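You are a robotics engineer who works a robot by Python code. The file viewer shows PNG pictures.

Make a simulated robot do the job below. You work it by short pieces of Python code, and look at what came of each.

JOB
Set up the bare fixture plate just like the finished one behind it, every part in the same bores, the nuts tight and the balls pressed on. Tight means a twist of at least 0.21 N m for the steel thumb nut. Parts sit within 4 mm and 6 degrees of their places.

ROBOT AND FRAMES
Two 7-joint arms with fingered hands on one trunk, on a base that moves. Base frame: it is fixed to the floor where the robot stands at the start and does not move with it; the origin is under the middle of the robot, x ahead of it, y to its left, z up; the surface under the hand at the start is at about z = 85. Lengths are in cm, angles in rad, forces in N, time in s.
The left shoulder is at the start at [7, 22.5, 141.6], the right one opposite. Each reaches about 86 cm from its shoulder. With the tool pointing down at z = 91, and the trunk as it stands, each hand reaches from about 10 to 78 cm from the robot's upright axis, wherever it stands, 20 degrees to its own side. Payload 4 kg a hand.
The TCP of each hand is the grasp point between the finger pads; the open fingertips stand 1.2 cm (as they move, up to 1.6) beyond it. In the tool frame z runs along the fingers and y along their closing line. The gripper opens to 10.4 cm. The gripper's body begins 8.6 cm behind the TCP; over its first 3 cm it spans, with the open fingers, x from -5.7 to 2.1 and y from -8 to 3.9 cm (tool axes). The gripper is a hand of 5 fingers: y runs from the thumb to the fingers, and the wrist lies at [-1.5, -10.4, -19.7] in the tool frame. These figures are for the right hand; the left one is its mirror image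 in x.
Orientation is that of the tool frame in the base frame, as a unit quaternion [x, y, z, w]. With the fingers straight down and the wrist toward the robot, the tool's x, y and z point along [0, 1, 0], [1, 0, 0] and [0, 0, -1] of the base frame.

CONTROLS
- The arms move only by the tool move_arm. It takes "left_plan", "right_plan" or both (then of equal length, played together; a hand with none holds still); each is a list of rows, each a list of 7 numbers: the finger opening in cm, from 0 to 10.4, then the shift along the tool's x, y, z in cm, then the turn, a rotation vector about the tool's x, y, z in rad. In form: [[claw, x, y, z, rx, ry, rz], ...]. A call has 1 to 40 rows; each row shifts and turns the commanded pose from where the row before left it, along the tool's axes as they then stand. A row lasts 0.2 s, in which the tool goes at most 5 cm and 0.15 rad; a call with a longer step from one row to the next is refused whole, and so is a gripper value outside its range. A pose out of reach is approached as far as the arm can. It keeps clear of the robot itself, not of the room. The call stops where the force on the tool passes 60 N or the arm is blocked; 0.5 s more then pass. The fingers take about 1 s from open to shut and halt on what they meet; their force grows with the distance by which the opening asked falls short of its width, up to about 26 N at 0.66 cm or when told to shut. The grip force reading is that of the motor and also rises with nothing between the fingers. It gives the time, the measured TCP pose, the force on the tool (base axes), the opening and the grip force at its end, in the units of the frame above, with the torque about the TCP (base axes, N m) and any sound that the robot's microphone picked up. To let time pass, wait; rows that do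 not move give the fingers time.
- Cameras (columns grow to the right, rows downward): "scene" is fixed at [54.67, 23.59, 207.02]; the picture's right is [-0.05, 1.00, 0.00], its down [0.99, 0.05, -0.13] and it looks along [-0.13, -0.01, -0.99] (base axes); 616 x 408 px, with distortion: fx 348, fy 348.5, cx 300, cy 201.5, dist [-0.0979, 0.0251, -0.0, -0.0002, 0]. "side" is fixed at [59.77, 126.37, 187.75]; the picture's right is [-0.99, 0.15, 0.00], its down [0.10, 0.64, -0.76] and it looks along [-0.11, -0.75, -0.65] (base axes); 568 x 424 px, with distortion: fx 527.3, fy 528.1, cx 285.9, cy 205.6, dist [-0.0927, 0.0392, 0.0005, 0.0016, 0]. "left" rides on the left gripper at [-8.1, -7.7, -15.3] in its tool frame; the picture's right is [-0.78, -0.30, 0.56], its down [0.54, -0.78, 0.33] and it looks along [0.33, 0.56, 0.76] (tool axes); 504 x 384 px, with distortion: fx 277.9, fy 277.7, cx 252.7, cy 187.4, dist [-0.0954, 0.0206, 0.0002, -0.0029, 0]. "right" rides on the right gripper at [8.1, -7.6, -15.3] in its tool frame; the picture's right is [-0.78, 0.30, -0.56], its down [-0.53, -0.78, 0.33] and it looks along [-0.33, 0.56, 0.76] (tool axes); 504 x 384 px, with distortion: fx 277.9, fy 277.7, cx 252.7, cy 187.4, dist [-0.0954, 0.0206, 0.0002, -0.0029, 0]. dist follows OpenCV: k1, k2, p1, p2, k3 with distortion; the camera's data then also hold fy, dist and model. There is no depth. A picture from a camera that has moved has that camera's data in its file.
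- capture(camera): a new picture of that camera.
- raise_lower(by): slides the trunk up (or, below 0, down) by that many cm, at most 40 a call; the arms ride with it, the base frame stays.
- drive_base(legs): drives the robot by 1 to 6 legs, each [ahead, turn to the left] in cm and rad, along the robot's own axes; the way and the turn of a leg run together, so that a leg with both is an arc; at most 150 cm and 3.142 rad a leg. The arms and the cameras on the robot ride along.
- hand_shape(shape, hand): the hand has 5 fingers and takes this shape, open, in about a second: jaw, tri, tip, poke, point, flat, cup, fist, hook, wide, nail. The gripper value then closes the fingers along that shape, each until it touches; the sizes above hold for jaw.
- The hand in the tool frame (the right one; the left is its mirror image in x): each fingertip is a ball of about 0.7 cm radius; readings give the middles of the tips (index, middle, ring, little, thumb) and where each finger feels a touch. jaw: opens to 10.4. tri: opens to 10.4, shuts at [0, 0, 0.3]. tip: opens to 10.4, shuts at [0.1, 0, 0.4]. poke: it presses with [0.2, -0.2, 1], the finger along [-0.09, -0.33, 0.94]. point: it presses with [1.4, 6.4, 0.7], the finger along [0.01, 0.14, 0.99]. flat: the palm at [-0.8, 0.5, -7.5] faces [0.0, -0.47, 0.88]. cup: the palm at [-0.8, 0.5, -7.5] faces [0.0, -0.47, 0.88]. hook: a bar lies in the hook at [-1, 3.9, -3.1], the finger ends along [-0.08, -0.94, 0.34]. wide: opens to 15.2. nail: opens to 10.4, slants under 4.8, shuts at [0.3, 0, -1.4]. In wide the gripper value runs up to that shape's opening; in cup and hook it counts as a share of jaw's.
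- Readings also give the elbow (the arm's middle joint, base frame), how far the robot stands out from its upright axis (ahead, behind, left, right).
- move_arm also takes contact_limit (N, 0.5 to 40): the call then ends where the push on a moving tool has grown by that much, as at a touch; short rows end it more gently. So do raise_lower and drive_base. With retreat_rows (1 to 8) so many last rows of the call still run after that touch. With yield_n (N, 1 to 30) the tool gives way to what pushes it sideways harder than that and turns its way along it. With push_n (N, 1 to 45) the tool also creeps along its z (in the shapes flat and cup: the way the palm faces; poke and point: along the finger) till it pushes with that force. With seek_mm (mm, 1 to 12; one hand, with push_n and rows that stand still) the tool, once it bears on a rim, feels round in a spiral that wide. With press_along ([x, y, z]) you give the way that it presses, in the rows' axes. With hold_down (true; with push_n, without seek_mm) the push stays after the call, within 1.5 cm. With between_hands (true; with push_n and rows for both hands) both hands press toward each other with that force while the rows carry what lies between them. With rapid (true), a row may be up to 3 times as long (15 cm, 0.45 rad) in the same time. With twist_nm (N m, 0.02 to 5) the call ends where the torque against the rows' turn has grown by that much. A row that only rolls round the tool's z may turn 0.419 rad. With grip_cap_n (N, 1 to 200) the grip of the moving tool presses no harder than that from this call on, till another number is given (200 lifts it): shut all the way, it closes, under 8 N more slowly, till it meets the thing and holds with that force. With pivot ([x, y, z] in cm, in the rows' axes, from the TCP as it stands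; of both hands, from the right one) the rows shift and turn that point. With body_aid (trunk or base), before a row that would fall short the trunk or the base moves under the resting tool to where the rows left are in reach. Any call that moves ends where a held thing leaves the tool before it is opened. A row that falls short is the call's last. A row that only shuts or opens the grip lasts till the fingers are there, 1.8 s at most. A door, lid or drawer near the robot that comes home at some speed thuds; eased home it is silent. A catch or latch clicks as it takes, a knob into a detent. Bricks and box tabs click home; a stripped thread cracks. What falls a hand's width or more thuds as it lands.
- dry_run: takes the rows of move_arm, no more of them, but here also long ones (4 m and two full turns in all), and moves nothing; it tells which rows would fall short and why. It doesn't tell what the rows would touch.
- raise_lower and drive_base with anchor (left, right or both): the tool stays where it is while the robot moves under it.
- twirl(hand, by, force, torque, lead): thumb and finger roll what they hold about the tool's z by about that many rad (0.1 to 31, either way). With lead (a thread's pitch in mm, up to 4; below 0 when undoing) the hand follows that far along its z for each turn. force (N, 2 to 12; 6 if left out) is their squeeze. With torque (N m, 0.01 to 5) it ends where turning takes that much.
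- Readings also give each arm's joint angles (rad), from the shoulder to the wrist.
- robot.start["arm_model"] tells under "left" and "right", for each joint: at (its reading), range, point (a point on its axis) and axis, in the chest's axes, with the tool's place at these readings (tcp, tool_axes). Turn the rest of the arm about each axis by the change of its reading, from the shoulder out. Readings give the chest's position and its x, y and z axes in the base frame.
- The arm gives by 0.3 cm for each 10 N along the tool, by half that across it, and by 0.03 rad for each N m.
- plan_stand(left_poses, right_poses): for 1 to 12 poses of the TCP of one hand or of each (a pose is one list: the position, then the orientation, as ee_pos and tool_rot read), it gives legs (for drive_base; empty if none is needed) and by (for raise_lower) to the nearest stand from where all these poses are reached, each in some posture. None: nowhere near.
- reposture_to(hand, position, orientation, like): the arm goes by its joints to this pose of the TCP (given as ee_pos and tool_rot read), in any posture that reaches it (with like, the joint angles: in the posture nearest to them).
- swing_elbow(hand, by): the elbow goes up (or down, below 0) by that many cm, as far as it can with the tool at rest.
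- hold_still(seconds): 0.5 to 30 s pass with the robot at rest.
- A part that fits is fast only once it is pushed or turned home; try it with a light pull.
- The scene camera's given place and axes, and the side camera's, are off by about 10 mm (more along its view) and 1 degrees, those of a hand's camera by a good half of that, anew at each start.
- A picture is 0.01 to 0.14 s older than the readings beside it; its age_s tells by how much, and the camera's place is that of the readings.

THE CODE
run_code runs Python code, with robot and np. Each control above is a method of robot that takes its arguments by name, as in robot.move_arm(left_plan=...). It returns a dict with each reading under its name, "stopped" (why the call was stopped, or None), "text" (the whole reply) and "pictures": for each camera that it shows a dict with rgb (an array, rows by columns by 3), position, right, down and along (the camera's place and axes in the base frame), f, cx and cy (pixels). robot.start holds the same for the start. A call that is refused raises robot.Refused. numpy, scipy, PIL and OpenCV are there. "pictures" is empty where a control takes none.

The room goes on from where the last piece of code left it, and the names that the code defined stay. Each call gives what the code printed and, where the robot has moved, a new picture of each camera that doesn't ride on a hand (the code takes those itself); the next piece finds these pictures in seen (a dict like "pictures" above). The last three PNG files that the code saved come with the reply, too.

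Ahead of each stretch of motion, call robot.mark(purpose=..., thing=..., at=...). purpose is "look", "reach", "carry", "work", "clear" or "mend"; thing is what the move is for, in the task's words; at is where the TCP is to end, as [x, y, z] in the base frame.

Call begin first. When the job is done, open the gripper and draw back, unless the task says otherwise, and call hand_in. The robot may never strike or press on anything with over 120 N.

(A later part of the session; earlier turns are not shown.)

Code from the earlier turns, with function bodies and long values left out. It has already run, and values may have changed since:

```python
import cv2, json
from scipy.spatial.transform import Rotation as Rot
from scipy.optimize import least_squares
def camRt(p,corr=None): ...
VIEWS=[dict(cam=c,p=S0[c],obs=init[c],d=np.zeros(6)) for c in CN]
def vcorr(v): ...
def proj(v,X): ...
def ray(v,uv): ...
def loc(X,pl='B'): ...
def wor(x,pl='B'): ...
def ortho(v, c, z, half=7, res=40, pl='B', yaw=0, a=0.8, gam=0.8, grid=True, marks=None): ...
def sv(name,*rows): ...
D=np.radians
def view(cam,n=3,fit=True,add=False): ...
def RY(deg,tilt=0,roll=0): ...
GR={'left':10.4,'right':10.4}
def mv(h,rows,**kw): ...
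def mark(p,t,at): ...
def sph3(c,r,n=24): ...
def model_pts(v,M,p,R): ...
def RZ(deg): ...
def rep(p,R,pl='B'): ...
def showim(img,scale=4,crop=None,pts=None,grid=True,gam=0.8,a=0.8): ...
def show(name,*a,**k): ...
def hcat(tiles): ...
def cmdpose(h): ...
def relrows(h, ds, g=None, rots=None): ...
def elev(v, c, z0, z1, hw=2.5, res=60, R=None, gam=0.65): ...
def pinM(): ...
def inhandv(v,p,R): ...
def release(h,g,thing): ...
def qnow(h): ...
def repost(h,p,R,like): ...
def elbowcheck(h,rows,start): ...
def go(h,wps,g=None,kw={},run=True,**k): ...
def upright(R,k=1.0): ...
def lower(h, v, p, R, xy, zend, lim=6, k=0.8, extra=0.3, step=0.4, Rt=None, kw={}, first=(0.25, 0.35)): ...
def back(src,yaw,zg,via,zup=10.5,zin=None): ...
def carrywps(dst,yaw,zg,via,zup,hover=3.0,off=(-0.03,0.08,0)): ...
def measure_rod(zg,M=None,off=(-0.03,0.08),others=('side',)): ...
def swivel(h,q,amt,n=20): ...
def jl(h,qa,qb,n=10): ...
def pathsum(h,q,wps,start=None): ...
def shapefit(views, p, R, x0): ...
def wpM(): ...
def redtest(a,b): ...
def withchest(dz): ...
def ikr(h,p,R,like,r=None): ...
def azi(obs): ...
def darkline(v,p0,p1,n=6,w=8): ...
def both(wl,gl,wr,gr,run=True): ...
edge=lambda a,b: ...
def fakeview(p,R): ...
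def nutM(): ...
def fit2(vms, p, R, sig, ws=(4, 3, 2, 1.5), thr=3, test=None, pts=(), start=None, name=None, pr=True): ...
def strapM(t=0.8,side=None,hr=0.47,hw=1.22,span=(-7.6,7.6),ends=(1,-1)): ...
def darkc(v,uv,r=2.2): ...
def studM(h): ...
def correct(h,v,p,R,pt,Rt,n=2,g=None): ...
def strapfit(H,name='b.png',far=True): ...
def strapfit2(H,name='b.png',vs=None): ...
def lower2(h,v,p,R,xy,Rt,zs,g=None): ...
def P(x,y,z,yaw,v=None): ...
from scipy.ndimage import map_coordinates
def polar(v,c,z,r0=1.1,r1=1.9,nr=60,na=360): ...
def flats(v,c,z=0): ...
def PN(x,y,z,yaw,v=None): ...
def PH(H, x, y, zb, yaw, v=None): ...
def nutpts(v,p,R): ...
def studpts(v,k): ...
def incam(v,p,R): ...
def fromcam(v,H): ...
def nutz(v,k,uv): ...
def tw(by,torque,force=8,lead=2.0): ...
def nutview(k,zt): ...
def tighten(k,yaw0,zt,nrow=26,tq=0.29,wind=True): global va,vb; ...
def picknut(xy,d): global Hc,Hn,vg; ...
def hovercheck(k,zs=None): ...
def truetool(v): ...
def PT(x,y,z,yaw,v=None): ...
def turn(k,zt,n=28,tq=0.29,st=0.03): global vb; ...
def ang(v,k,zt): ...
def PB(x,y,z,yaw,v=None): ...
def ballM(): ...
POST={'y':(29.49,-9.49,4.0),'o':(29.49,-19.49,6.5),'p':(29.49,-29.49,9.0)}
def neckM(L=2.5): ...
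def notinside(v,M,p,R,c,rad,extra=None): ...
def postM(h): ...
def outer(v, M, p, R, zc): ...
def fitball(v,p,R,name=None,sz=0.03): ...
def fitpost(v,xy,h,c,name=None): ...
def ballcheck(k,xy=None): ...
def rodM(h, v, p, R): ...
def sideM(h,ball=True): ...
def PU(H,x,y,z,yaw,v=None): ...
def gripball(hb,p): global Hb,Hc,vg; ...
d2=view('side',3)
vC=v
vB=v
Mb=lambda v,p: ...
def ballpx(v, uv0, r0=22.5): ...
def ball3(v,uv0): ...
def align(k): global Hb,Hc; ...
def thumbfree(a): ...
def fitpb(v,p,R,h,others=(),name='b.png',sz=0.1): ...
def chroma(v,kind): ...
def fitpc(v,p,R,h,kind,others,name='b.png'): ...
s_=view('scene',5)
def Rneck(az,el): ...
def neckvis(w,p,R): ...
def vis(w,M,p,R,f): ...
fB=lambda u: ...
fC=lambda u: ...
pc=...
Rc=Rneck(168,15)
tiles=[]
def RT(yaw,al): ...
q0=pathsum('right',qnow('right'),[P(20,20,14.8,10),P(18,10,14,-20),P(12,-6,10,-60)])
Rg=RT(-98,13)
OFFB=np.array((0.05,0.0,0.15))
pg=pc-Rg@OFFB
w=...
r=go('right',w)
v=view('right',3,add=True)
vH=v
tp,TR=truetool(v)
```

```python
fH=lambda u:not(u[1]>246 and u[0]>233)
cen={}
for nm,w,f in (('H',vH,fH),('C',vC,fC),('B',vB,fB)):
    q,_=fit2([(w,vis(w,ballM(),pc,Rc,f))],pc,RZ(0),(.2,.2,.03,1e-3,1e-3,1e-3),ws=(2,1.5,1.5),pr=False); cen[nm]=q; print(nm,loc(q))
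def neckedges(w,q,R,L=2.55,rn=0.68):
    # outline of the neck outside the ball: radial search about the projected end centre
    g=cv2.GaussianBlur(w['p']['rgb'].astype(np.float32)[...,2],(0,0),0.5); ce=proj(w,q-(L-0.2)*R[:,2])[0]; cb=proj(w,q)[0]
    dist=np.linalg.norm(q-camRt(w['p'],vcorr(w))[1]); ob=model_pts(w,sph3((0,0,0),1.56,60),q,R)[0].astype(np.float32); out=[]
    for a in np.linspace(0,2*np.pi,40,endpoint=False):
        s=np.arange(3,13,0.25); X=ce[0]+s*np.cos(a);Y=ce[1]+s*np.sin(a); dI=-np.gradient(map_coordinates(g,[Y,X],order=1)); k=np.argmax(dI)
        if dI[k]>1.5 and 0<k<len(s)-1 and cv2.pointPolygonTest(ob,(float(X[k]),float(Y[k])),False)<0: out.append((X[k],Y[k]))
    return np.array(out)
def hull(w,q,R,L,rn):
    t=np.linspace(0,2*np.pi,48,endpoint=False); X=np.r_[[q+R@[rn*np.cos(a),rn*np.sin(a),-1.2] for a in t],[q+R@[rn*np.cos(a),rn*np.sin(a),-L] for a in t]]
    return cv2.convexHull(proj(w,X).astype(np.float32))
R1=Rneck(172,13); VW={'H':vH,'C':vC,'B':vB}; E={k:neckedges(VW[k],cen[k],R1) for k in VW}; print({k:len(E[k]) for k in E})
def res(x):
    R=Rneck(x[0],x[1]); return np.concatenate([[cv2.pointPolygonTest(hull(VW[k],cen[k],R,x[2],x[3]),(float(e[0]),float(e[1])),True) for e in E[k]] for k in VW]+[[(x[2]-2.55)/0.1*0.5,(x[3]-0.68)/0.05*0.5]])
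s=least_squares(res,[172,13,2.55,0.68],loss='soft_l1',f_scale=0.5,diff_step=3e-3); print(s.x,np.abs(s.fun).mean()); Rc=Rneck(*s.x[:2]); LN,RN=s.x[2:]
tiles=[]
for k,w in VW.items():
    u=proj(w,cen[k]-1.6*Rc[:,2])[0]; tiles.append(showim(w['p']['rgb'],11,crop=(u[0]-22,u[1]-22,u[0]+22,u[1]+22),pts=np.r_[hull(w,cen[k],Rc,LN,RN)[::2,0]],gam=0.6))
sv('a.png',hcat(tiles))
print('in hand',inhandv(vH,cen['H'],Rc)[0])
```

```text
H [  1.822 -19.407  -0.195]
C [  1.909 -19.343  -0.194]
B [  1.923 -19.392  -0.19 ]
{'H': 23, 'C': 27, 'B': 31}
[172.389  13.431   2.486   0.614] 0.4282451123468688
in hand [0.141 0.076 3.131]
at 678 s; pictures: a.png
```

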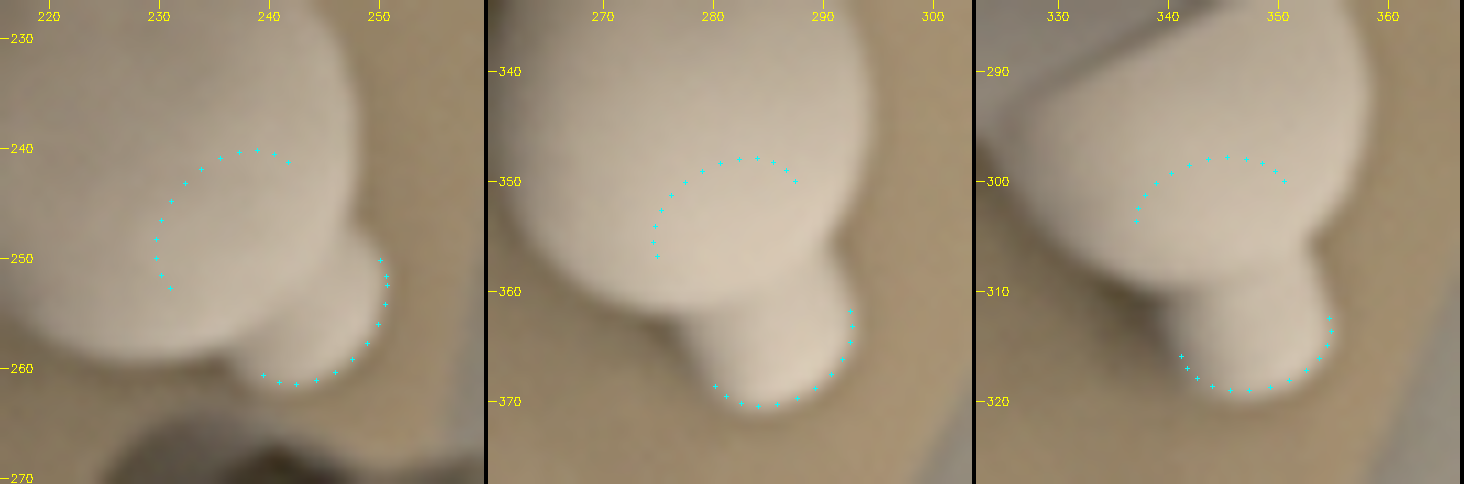

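```python
Rc=Rneck(172.4,15); hb=inhandv(vH,cen['H'],Rc)[0]; d=hb-np.array([0.05,0.15,0.17]); print(d)
rows=[[GR['right'],*map(float,d*f),0,0,0] for f in (0.17,0.17,0.17,0.17,0.17,0.15)]
r=mv('right',rows,contact_limit=4)
v=view('right',3); tp,TR=truetool(v); print(loc(tp))
def thumbfree(a): return not (a[1]>243 and a[0]>256)
q,_=fit2([(v,vis(v,ballM(),cen['H'],Rc,thumbfree))],cen['H'],RZ(0),(.2,.2,.03,1e-3,1e-3,1e-3),ws=(4,2,1.5)); hb=inhandv(v,q,Rc)[0]; print(loc(q),hb,ballpx(v,proj(v,q)[0]))
show('a.png',v['p']['rgb'],8,crop=(205,185,300,285),pts=np.r_[model_pts(v,ballM()[::2],q,Rc)[0],hull(v,q,Rc,2.5,0.66)[::3,0]],gam=0.6); vG=v
```

```text
[ 0.091 -0.074  2.961]
t 679.1 stopped: None
  right loc [  1.9  -19.12   0.12] yaw -97.9 zax [-0.221  0.047 -0.974] F [0.6, -0.1, -0.2] M [-0.04, 0.02, 0.02] open 4.45 gf 0.0 elb [6.26, -11.74, 115.64]
  > right joints allow a turn about the tool's z of: [0.698, -2.618]
  > stops so far: 1
right bores 0
[  1.952 -19.285   0.09 ]
fit [ 0.217 -0.012 -0.011  0.     0.     0.   ] sd [0.032 0.024 0.029 0.001 0.001 0.001] n [29] med 0.37
[  2.039 -19.42   -0.207] [0.168 0.123 0.265] [248.957 230.834  21.682]
at 679 s; pictures: scene, side, a.png
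```

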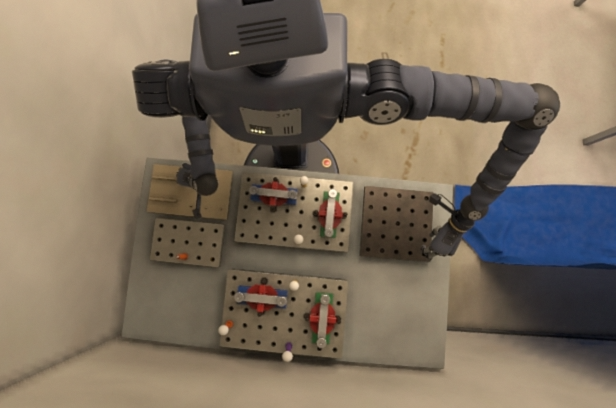

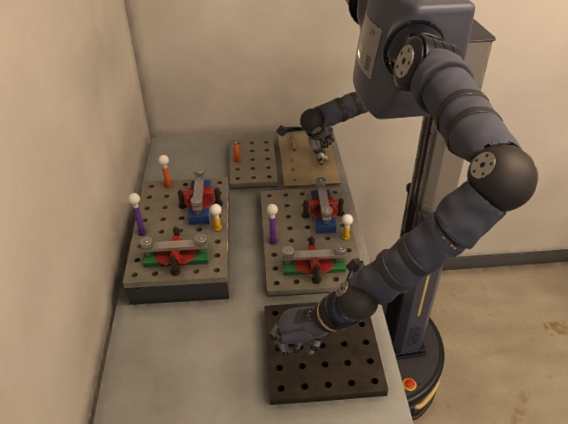

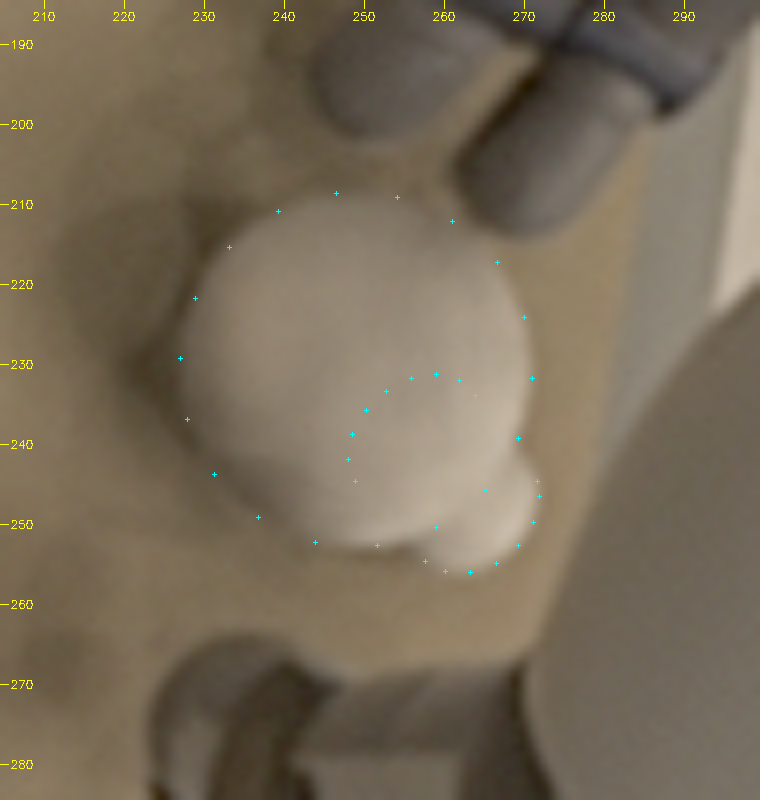

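```python
Hpre=inhandv(v,q,Rc)
r=mv('right',[[GR['right'],0.12,-0.02,0.13,0,0,0],[0,0,0,0,0,0,0]],grip_cap_n=8); print(r['right_fingertips'])
v=view('right',4); vg=v; d_=view('side',5); u=proj(d_,pc)[0]
sv('a.png',hcat([showim(v['p']['rgb'],8,crop=(205,185,300,275),gam=0.6),showim(d_['p']['rgb'],18,crop=(u[0]-18,u[1]-22,u[0]+18,u[1]+14),gam=0.8)]))
```

```text
t 681.0 stopped: None
  right loc [  2.02 -19.19  -0.11] yaw -97.9 zax [-0.221  0.047 -0.974] F [-0.3, 0.4, -0.8] M [-0.04, 0.01, 0.03] open 2.34 gf 8.4 elb [6.56, -11.61, 115.8]
  > right_touch: [[0.54, 1.28, 0.18], [-0.67, 1.09, 0.38], -, -, [0.17, -1.48, 0.17]]
  > right joints allow a turn about the tool's z of: [0.698, -2.618]
  > stops so far: 1
[[0.81, 1.71, 0.35], [-0.77, 1.7, 0.36], [-2.52, -0.68, -6.01], [-3.61, -0.67, -6.56], [0.04, -1.9, 0.32]]
right bores 0
at 681 s; pictures: scene, side, a.png
```

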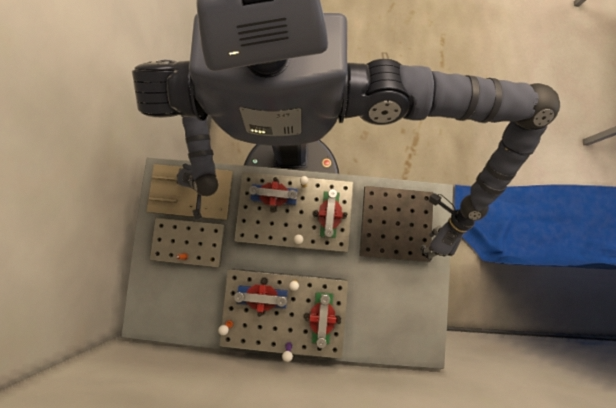

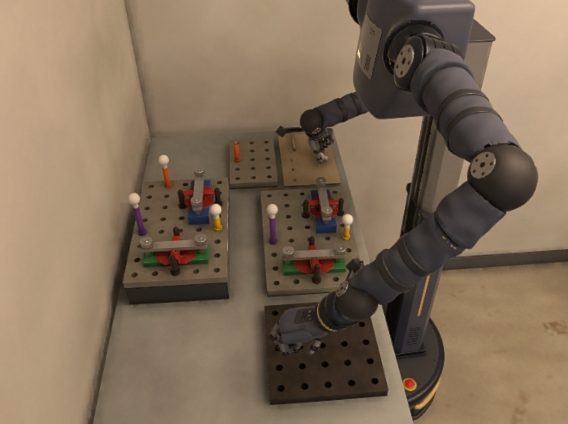

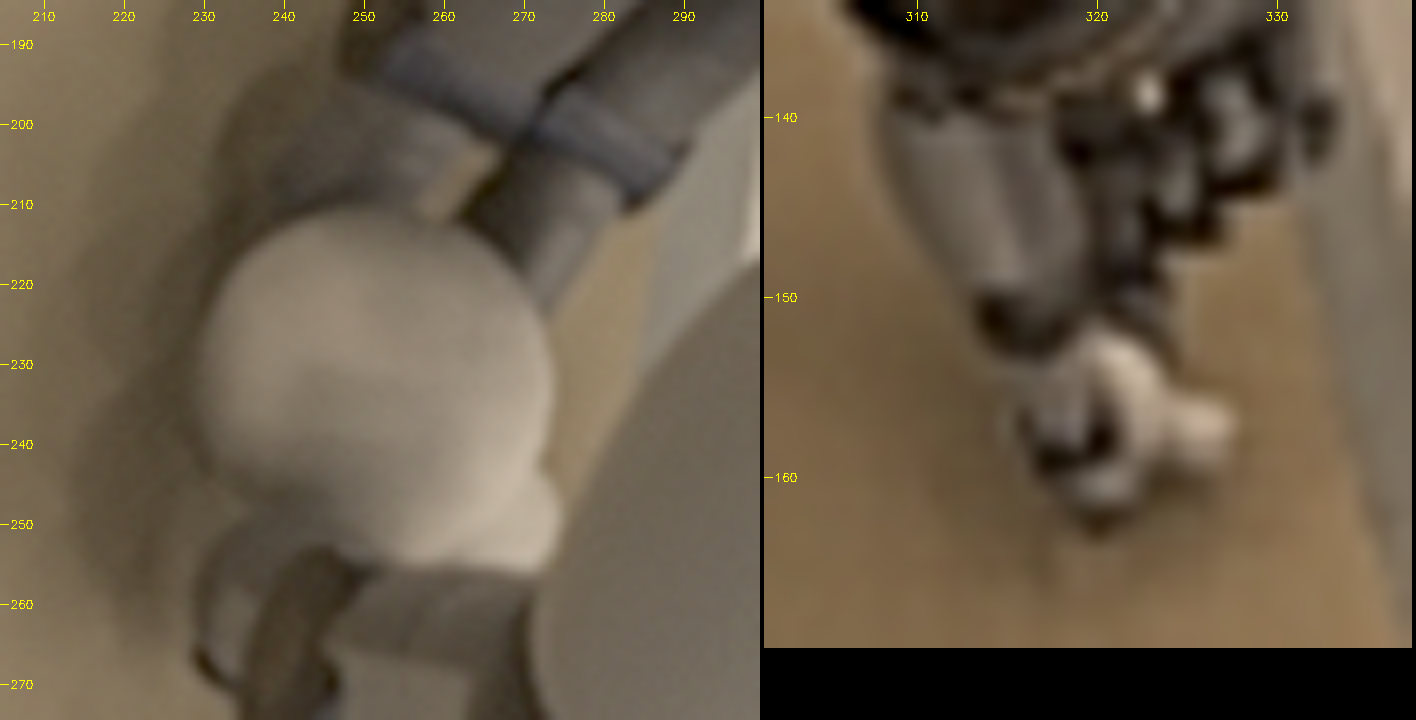

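```python
mark('carry','ball',wor((29.5,-19.5,9.3)))
r=mv('right',relrows('right',[(0,0,0.3),(0,0,0.5),(0,0,0.7),(0,0,0.7)])); print(r['right_fingertips'])
v=view('right',4); d_=view('side',5); u=proj(d_,pc+[0,0,2.2])[0]
def thumbfree(a): return not (a[1]>243 and a[0]>262) and not a[1]>247.5
print(ballpx(vg,(251.7,232.5)),ballpx(v,(252,232)))
sv('a.png',hcat([showim(v['p']['rgb'],8,crop=(205,185,300,275),gam=0.6),showim(d_['p']['rgb'],18,crop=(u[0]-18,u[1]-22,u[0]+18,u[1]+14),gam=0.8)]))
```

```text
t 682.2 stopped: None
  right loc [  2.07 -19.11   2.02] yaw -97.9 zax [-0.221  0.047 -0.974] F [-0.1, 0.0, 0.2] M [0.0, 0.01, -0.02] open 2.29 gf 8.5 elb [6.19, -11.88, 116.11]
  > right_touch: [[0.7, 1.39, 0.19], [-0.74, 1.23, 0.25], -, -, [0.03, -1.5, 0.29]]
  > right joints allow a turn about the tool's z of: [0.524, -2.443]
  > stops so far: 1
[[0.81, 1.71, 0.35], [-0.77, 1.7, 0.36], [-2.46, -0.54, -6.57], [-3.73, -0.61, -6.93], [0.04, -1.9, 0.32]]
right bores 0
[251.398 232.322  21.961] [251.323 233.271  22.138]
at 682 s; pictures: scene, side, a.png
```

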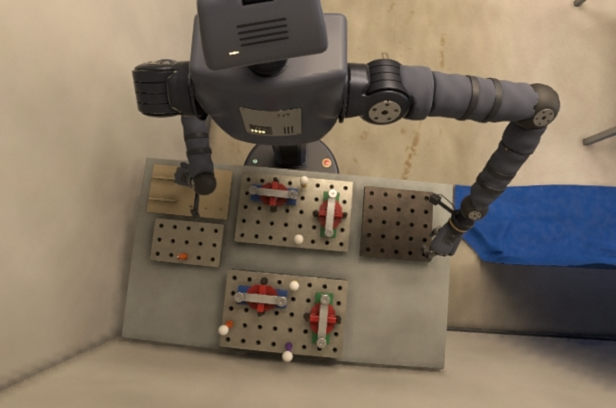

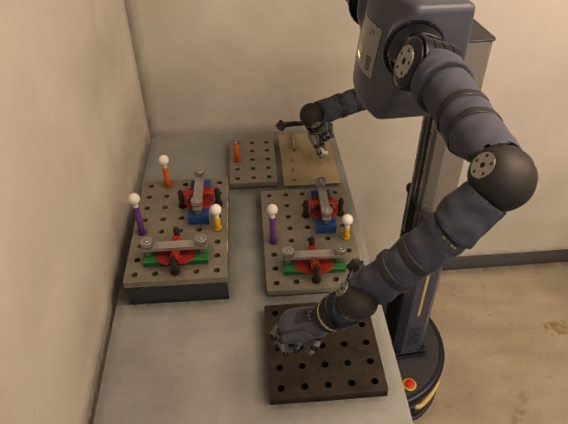

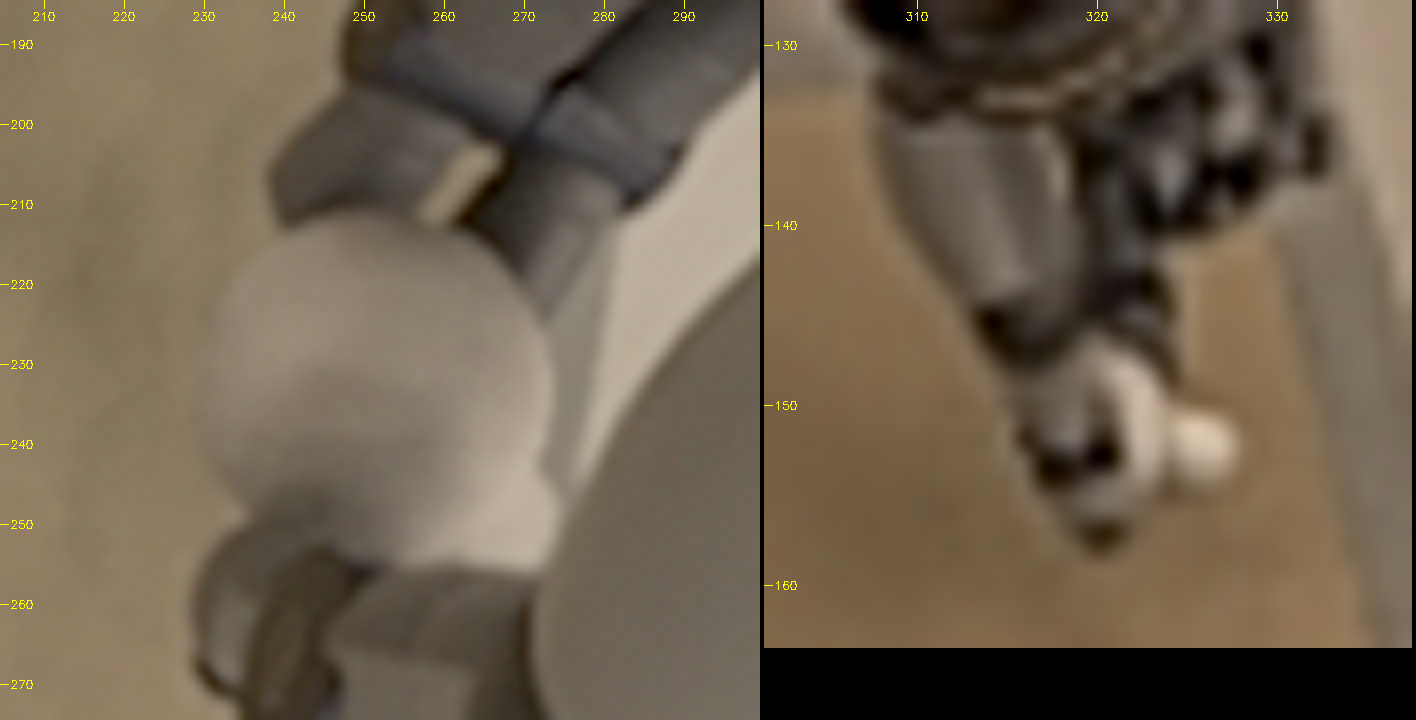

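```python
tp,TR=truetool(v); t,d=ray(v,(251.5,232.7)); q=t+d[0]*19.2; R=TR@Hpre[1]; Hb=inhandv(v,q,R); Hc=incam(v,q,R); print(Hb[0],Hb[1][:,2])
u=proj(d_,q)[0]
sv('a.png',hcat([showim(v['p']['rgb'],12,crop=(235,215,290,270),gam=0.6,pts=np.r_[model_pts(v,ballM(),q,R)[0],hull(v,q,R,2.5,0.67)[:,0]]),showim(d_['p']['rgb'],26,crop=(u[0]-10,u[1]-12,u[0]+14,u[1]+12),gam=0.8,pts=np.r_[model_pts(d_,ballM()[::2],q,R)[0],hull(d_,q,R,2.5,0.67)[::2,0]])]))
x,y,zt=POST['o']; tp,TR=cmdpose('right')
def PV(H,x,y,z,yaw,v=None):
    # neck plumb, closing line toward yaw
    R=RY(yaw); a=R@H[1][:,2]; c=np.cross(a,[0,0,1.]); c=c/np.linalg.norm(c)*np.arccos(a[2]); R=Rot.from_rotvec(c).as_matrix()@R; p=wor((x,y,z))-R@H[0]
    return (p,R) if v is None else (p,R,v)
for yw in (-90,-75,-60):
    w=[(tp+[0.5,0,3.5],TR,2.0),(wor((17,-19.5,11.5)),RT((yw-98)/2,-30)),PV(Hb,x-1,y,zt+5.2,yw,2.5),PV(Hb,x,y,zt+4.4,yw,1.0)]
    print(yw,RZ(0).T@w[-1][1][:,2]); go('right',w,run=False)
```

```text
[-0.04   0.059  0.228] [ 0.882 -0.002 -0.47 ]
-90 [ 0.882  0.002 -0.47 ]
  sim elbow y min -13.5 max -11.8, z min 113.7, wrist y min -5.8, margin 0.10, end [ 11. -13. 114.] [-0.43  0.23 -0.18  1.86 -1.1  -0.99  2.8 ]
   15 rows every row is in reach
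-75 [ 0.852  0.231 -0.47 ]
  sim elbow y min -16.7 max -11.8, z min 115.5, wrist y min -10.7, margin 0.10, end [  9. -16. 116.] [-0.52  0.3  -0.08  1.88 -1.02 -0.66  2.73]
   15 rows every row is in reach
-60 [ 0.763  0.443 -0.47 ]
  sim elbow y min -19.9 max -11.8, z min 116.0, wrist y min -16.1, margin 0.11, end [  8. -18. 117.] [-0.57  0.36  0.05  1.86 -0.85 -0.31  2.55]
   16 rows every row is in reach
at 682 s; pictures: scene, side, a.png
```

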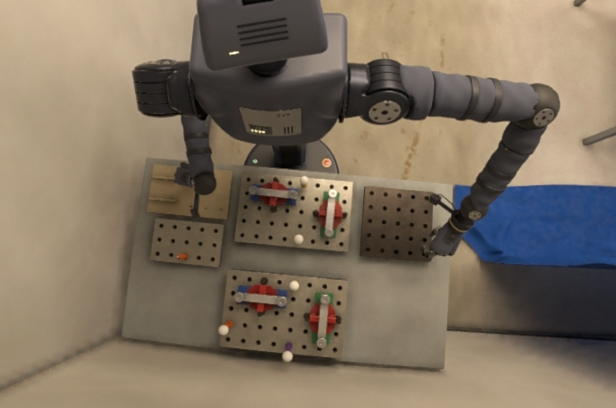

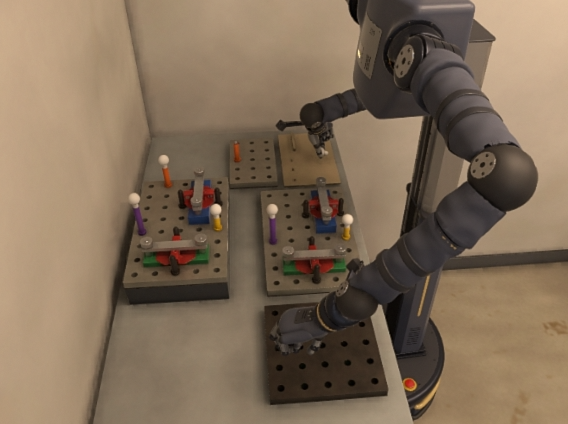

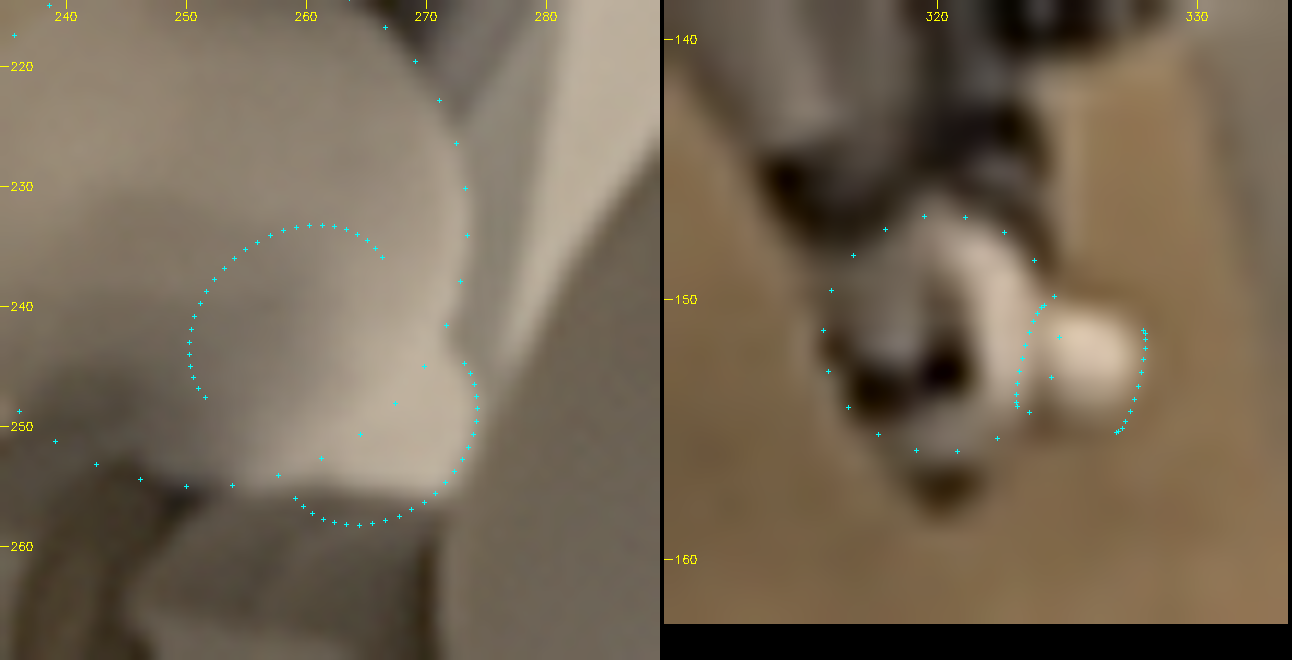

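```python
yw=-80
w=[(tp+[0.5,0,3.5],TR,2.0),(wor((17,-19.5,11.5)),RT((yw-98)/2,-30)),PV(Hb,x-1,y,zt+5.2,yw,2.5),PV(Hb,x,y,zt+4.4,yw,1.0)]
mark('carry','ball',w[-1][0]-[0,0,1.8])
r=go('right',w); print(r['right_fingertips'],r['right_joint angles'])
v=view('right',4); d_=view('side',6); s_=view('scene',5); q,R=fromcam(v,Hc); rep(q,R); print(ballpx(v,(252,232)))
u=proj(d_,q)[0]; us=proj(s_,q)[0]
sv('a.png',hcat([showim(v['p']['rgb'],7,crop=(205,185,300,275),gam=0.6,pts=np.r_[model_pts(v,ballM()[::2],q,R)[0],hull(v,q,R,2.5,0.67)[::3,0]]),elev(d_,wor((x,y,0)),zt-2.5,zt+6.5,hw=2.5,res=70),showim(s_['p']['rgb'],15,crop=(us[0]-15,us[1]-22,us[0]+20,us[1]+20),pts=model_pts(s_,ballM()[::3],q,R)[0])]))
show('b.png',v['p']['rgb'],2,gam=0.7)
```

```text
sim elbow y min -15.6 max -11.8, z min 115.0, wrist y min -9.0, margin 0.10, end [  9. -15. 115.] [-0.5   0.28 -0.12  1.88 -1.05 -0.78  2.76]
t 685.5 stopped: None
  right loc [ 29.33 -19.55  11.26] yaw -79.9 zax [ 0.877  0.109 -0.467] F [-0.4, 0.0, 0.3] M [-0.02, -0.02, -0.04] open 2.28 gf 7.8 elb [9.51, -15.39, 115.13]
  > right_touch: [[0.62, 1.28, 0.16], [-0.64, 1.28, 0.34], -, -, [0.08, -1.45, 0.19]]
  > right joints allow a turn about the tool's z of: [2.618, -4.712]
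  > stops so far: 1
[[0.81, 1.71, 0.35], [-0.77, 1.7, 0.36], [-2.46, -0.54, -6.57], [-3.73, -0.61, -6.93], [0.04, -1.9, 0.32]] [-0.496, 0.286, -0.124, 1.885, -1.049, -0.78, 2.759]
right bores 2 rms before 1.45 after 0.05 d [ 0.048  0.04  -0.026 -0.003  0.002 -0.001]
obj loc [ 29.43 -19.71  11.03] yaw 9.85 up [ 0.    -0.001  1.   ]
[251.114 233.201  21.869]
at 686 s; pictures: scene, side, a.png, b.png
```

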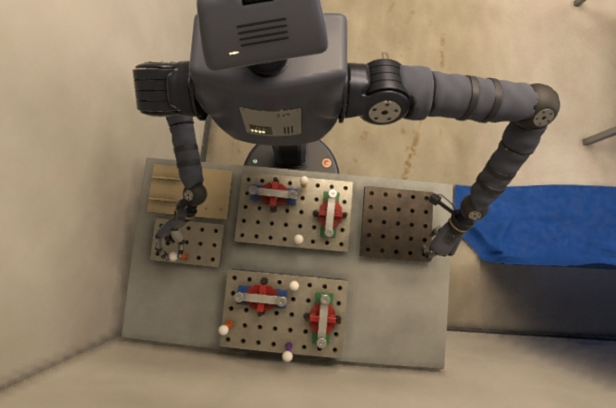

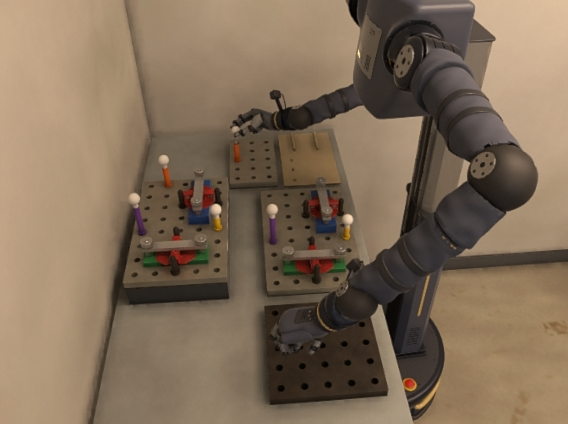

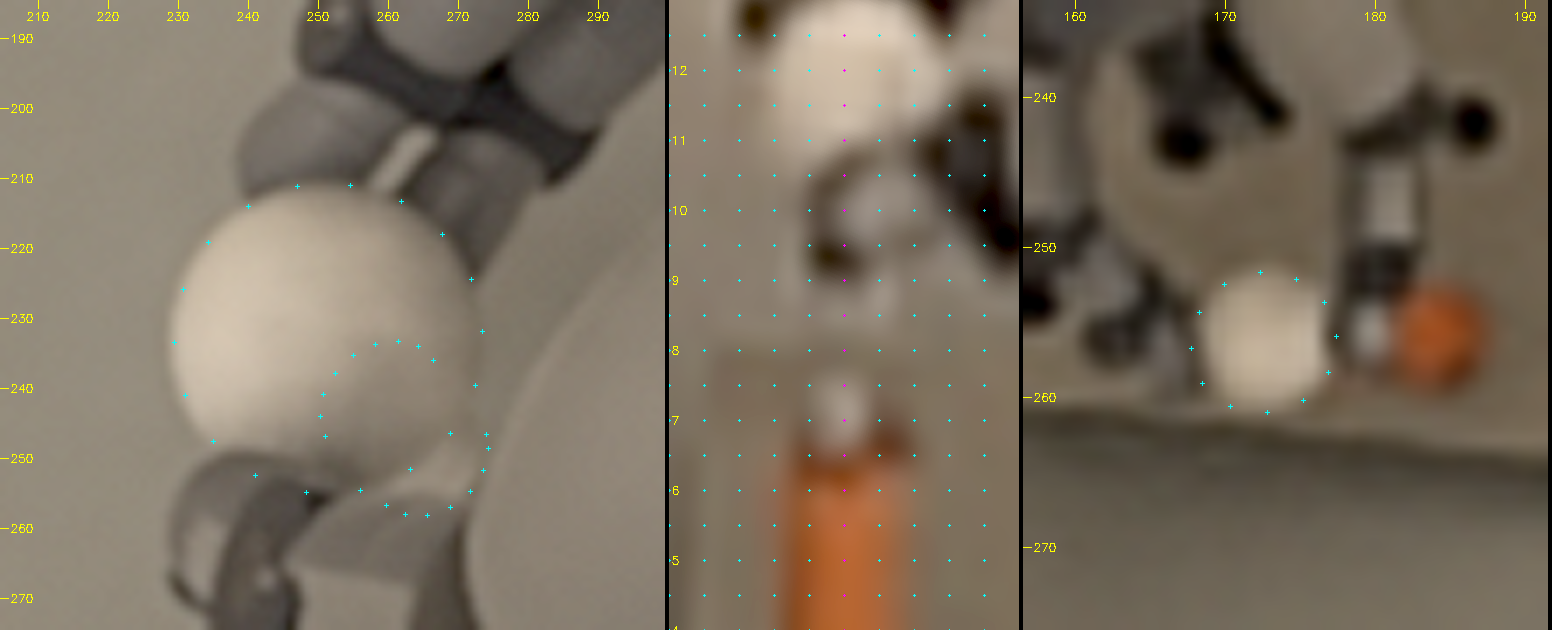

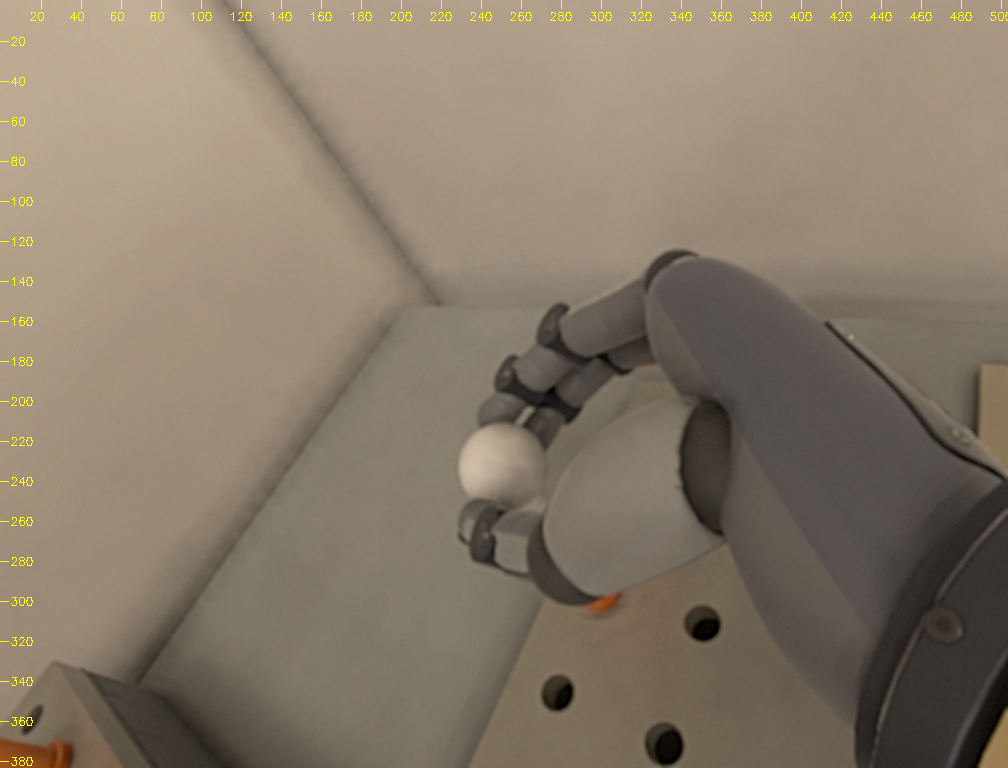

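```python
dd=view('side',12); ss=view('scene',10)
fS=lambda u:(u[1]<proj(dd,q)[0][1]+0.5 and u[0]<proj(dd,q)[0][0]+2) or u[0]<proj(dd,q)[0][0]-3.5
q2,_=fit2([(v,vis(v,ballM(),q,R,thumbfree)),(ss,ballM()),(dd,vis(dd,ballM(),q,R,fS))],q,RZ(0),(.3,.3,.3,1e-3,1e-3,1e-3),ws=(1.5,1.5,1.5),name='b.png'); print(loc(q2))
q3,_=fit2([(ss,ballM())],q,RZ(0),(.3,.3,.02,1e-3,1e-3,1e-3),ws=(1.5,1.5,1.5)); print('scene only',loc(q3))
# check the scene camera on the finished balls and on the rack's bores
for xy,z in (((0,20),6.65),((20,20),11.62)):
    a,_=fit2([(ss,ballM())],wor((*xy,z)),RZ(0),(.3,.3,.02,1e-3,1e-3,1e-3),ws=(1.5,1.5,1.5),pr=False); print('B ball',loc(a))
for xy in ((10,15),(10,20),(5,15),(5,20),(10,0)):
    u=proj(ss,wor((*xy,0),'R'))[0]; print(xy,(darkc(ss,u,2.4)-u).round(2))
u=proj(dd,wor((x,y,8)))[0]
bg=d2['p']['rgb'].astype(float); im=dd['p']['rgb'].astype(float); df=np.clip(128+3*(im-bg),0,255).astype(np.uint8)
st=np.clip((im-np.array([110,95,85]))*3.5,0,255).astype(np.uint8)
pts=np.r_[hull(dd,q2,R,2.5,0.67)[::3,0],proj(dd,np.array([wor((x,y,z)) for z in (5,6,7,7.5)]))]
cr=(u[0]-10,u[1]-16,u[0]+10,u[1]+10)
sv('a.png',hcat([showim(st,24,crop=cr,gam=1,a=0.5),showim(df,24,crop=cr,gam=1,a=0.0),showim(st,24,crop=cr,gam=1,a=0.5,pts=pts)]))
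```

```text
fit [-0.134  0.111  0.136  0.     0.     0.   ] sd [0.057 0.041 0.068 0.001 0.001 0.001] n [24, 36, 16] med 0.35
[ 29.299 -19.6    11.164]
fit [ 0.013 -0.01  -0.     0.     0.     0.   ] sd [0.069 0.092 0.02  0.001 0.001 0.001] n [36] med 0.43
scene only [ 29.446 -19.722  11.027]
B ball [-0.112 19.912  6.65 ]
B ball [19.977 20.075 11.62 ]
(10, 15) [-0.02 -0.07]
(10, 20) [ 0.18 -0.02]
(5, 15) [-0.08 -0.06]
(5, 20) [ 0.05 -0.02]
(10, 0) [-0.03 -0.04]
at 686 s; pictures: b.png, a.png
```

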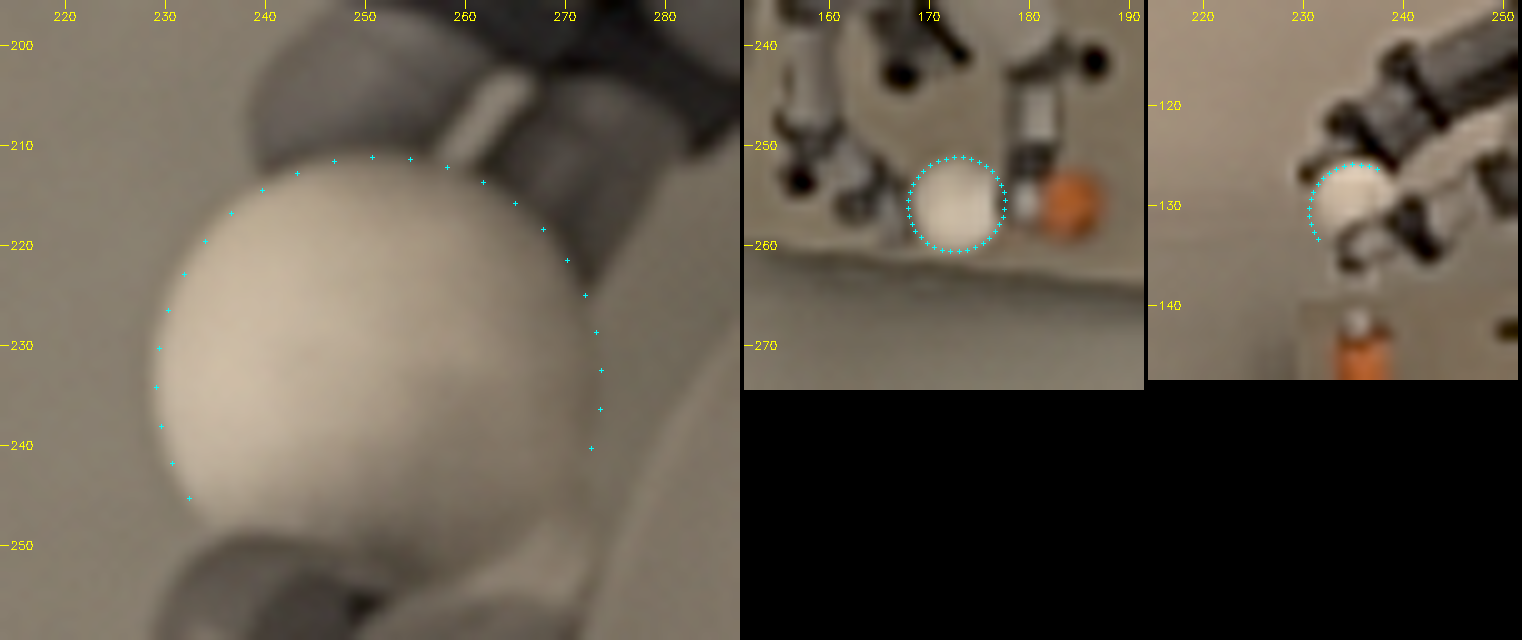

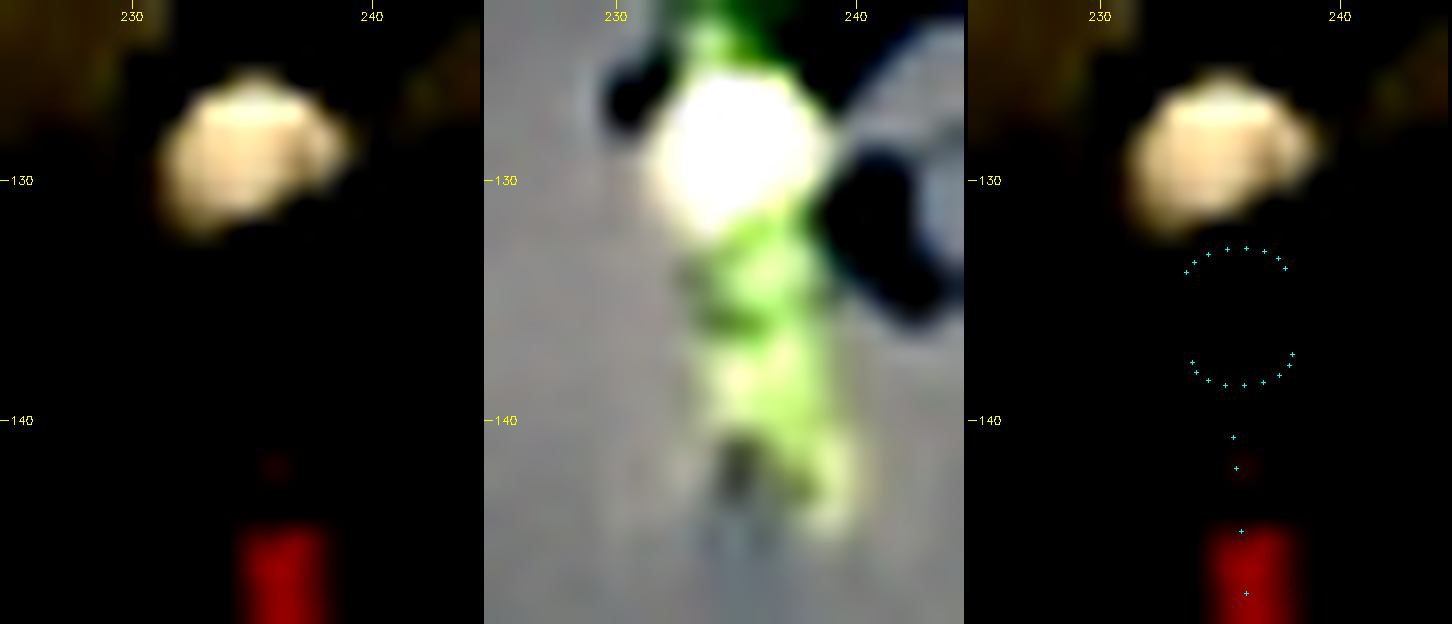

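```python
st=np.clip((im-np.array([70,55,45]))*3.6,0,255).astype(np.uint8)
b=im[...,2]-0.55*im[...,0]; sb=np.clip((b-b[137,228])*14+90,0,255).astype(np.uint8); sb=np.dstack([sb]*3)
sv('a.png',hcat([showim(st,24,crop=cr,gam=1,a=0.3),showim(sb,24,crop=cr,gam=1,a=0.0),showim(st,24,crop=cr,gam=1,a=0.3,pts=pts)]))
np.set_printoptions(linewidth=200); print(im[135:146,230:243,2].astype(int))
# the post's own lean, from the hand picture taken over the purple post
w_=VIEWS[42]; c=wor((x,y,7.45)); u2=proj(w_,c)[0]
sv('b.png',[ortho(w_,(x,y),7.5,half=1.3,res=200,marks=[(x,y,0.25),(x,y,0.4)]),ortho(w_,(x,y),6.5,half=1.3,res=200,marks=[(x,y,0.75),(x,y,0.4)])])
```

```text
[[70 69 70 66 40 50 67 62 53 53 57 36 13]
 [70 69 69 68 32 28 44 63 62 67 69 62 42]
 [69 69 70 75 57 53 60 80 67 66 65 66 65]
 [68 68 68 70 66 72 73 77 65 63 61 61 61]
 [66 66 66 65 61 61 62 64 61 59 57 58 58]
 [56 54 54 54 54 57 59 54 53 55 55 56 56]
 [53 52 52 51 56 72 74 53 51 54 55 54 54]
 [53 51 52 51 50 66 76 43 37 49 54 54 53]
 [55 53 53 48 35 48 47 29 26 40 53 54 53]
 [55 54 52 45 24 22 21 31 40 46 53 54 53]
 [56 53 50 41 27 30 27 35 40 47 51 53 54]]
at 686 s; pictures: a.png, b.png
```

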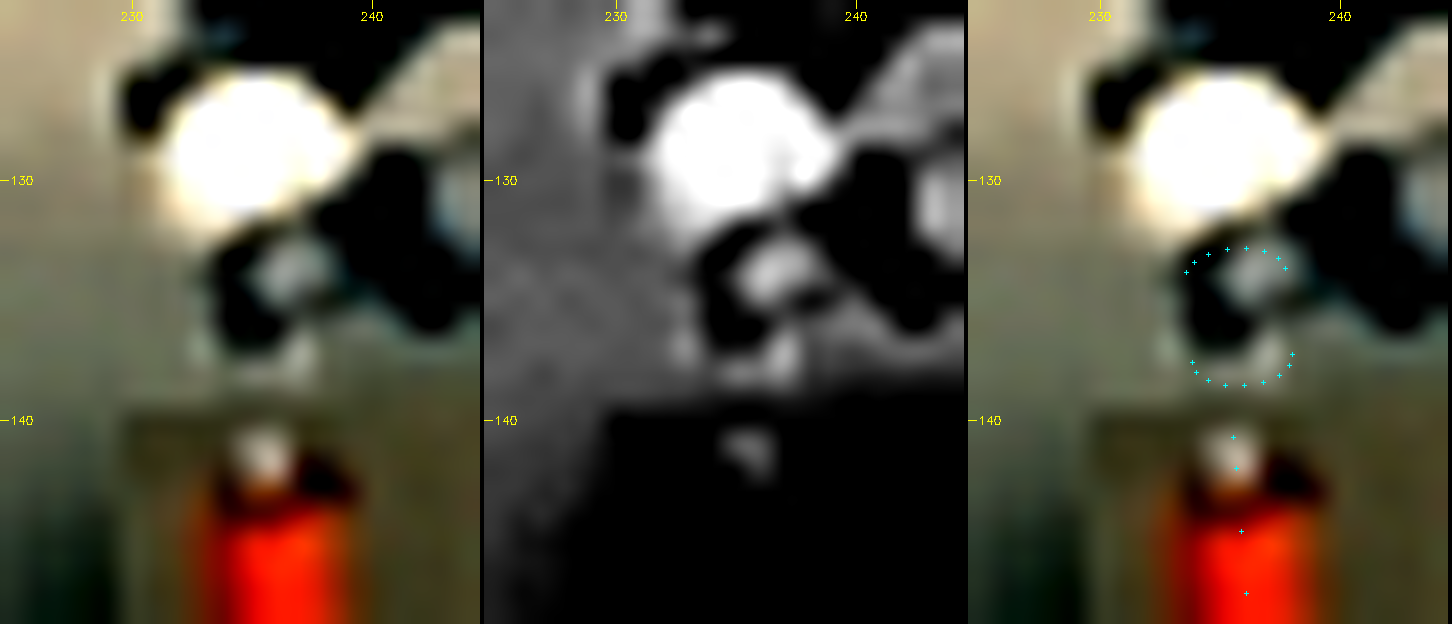

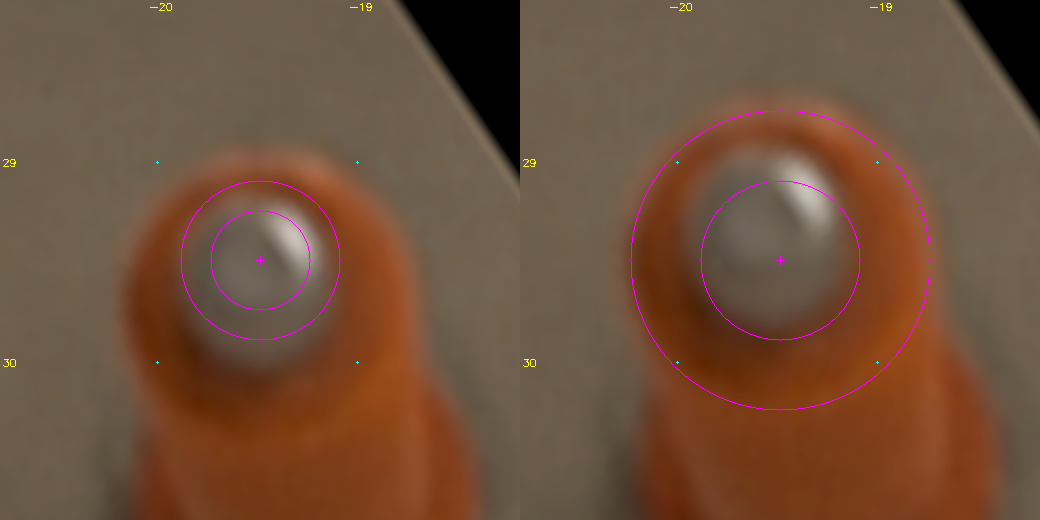

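```python
mark('work','ball',truetool(v)[0]-[0,0,2.0])
r=mv('right',relrows('right',[(0.03,0.14,-0.3),(0,0,-0.3)]+[(0,0,-0.2)]*7),contact_limit=3.5); print(r['right_fingertips'])
def tiltcheck():
    v=view('right',4); d_=view('side',6); s_=view('scene',5); q,R=fromcam(v,Hc); rep(q,R); print(ballpx(v,(252,232)))
    us=proj(s_,q)[0]
    sv('a.png',hcat([showim(v['p']['rgb'],7,crop=(205,185,300,275),gam=0.6,pts=np.r_[model_pts(v,ballM()[::2],q,R)[0],hull(v,q,R,2.5,0.67)[::3,0]]),elev(d_,wor((x,y,0)),zt-2.5,zt+6.5,hw=2.5,res=70),showim(s_['p']['rgb'],15,crop=(us[0]-15,us[1]-22,us[0]+20,us[1]+20),pts=model_pts(s_,ballM()[::3],q,R)[0])]))
    return v,q,R
v,q,R=tiltcheck()
```

```text
t 687.7 stopped: None
  right loc [ 29.45 -19.34   9.04] yaw -80.0 zax [ 0.877  0.107 -0.467] F [0.0, 0.1, 1.4] M [0.0, 0.02, 0.0] open 2.28 gf 8.0 elb [10.0, -14.16, 114.52]
  > right_touch: [[0.76, 1.32, 0.26], [-0.68, 1.28, 0.34], -, -, [0.12, -1.37, 0.21]]
  > right joints allow a turn about the tool's z of: [2.793, -0.524]
  > stops so far: 1
[[0.88, 1.71, 0.3], [-0.77, 1.7, 0.36], [-2.52, -0.38, -6.51], [-3.73, -0.61, -6.93], [-0.02, -1.95, 0.29]]
right bores 2 rms before 1.34 after 0.06 d [ 0.045  0.048 -0.017 -0.002  0.002  0.   ]
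obj loc [ 29.52 -19.43   8.95] yaw 9.87 up [ 0.    -0.003  1.   ]
[250.893 232.407  21.665]
at 688 s; pictures: scene, side, a.png
```

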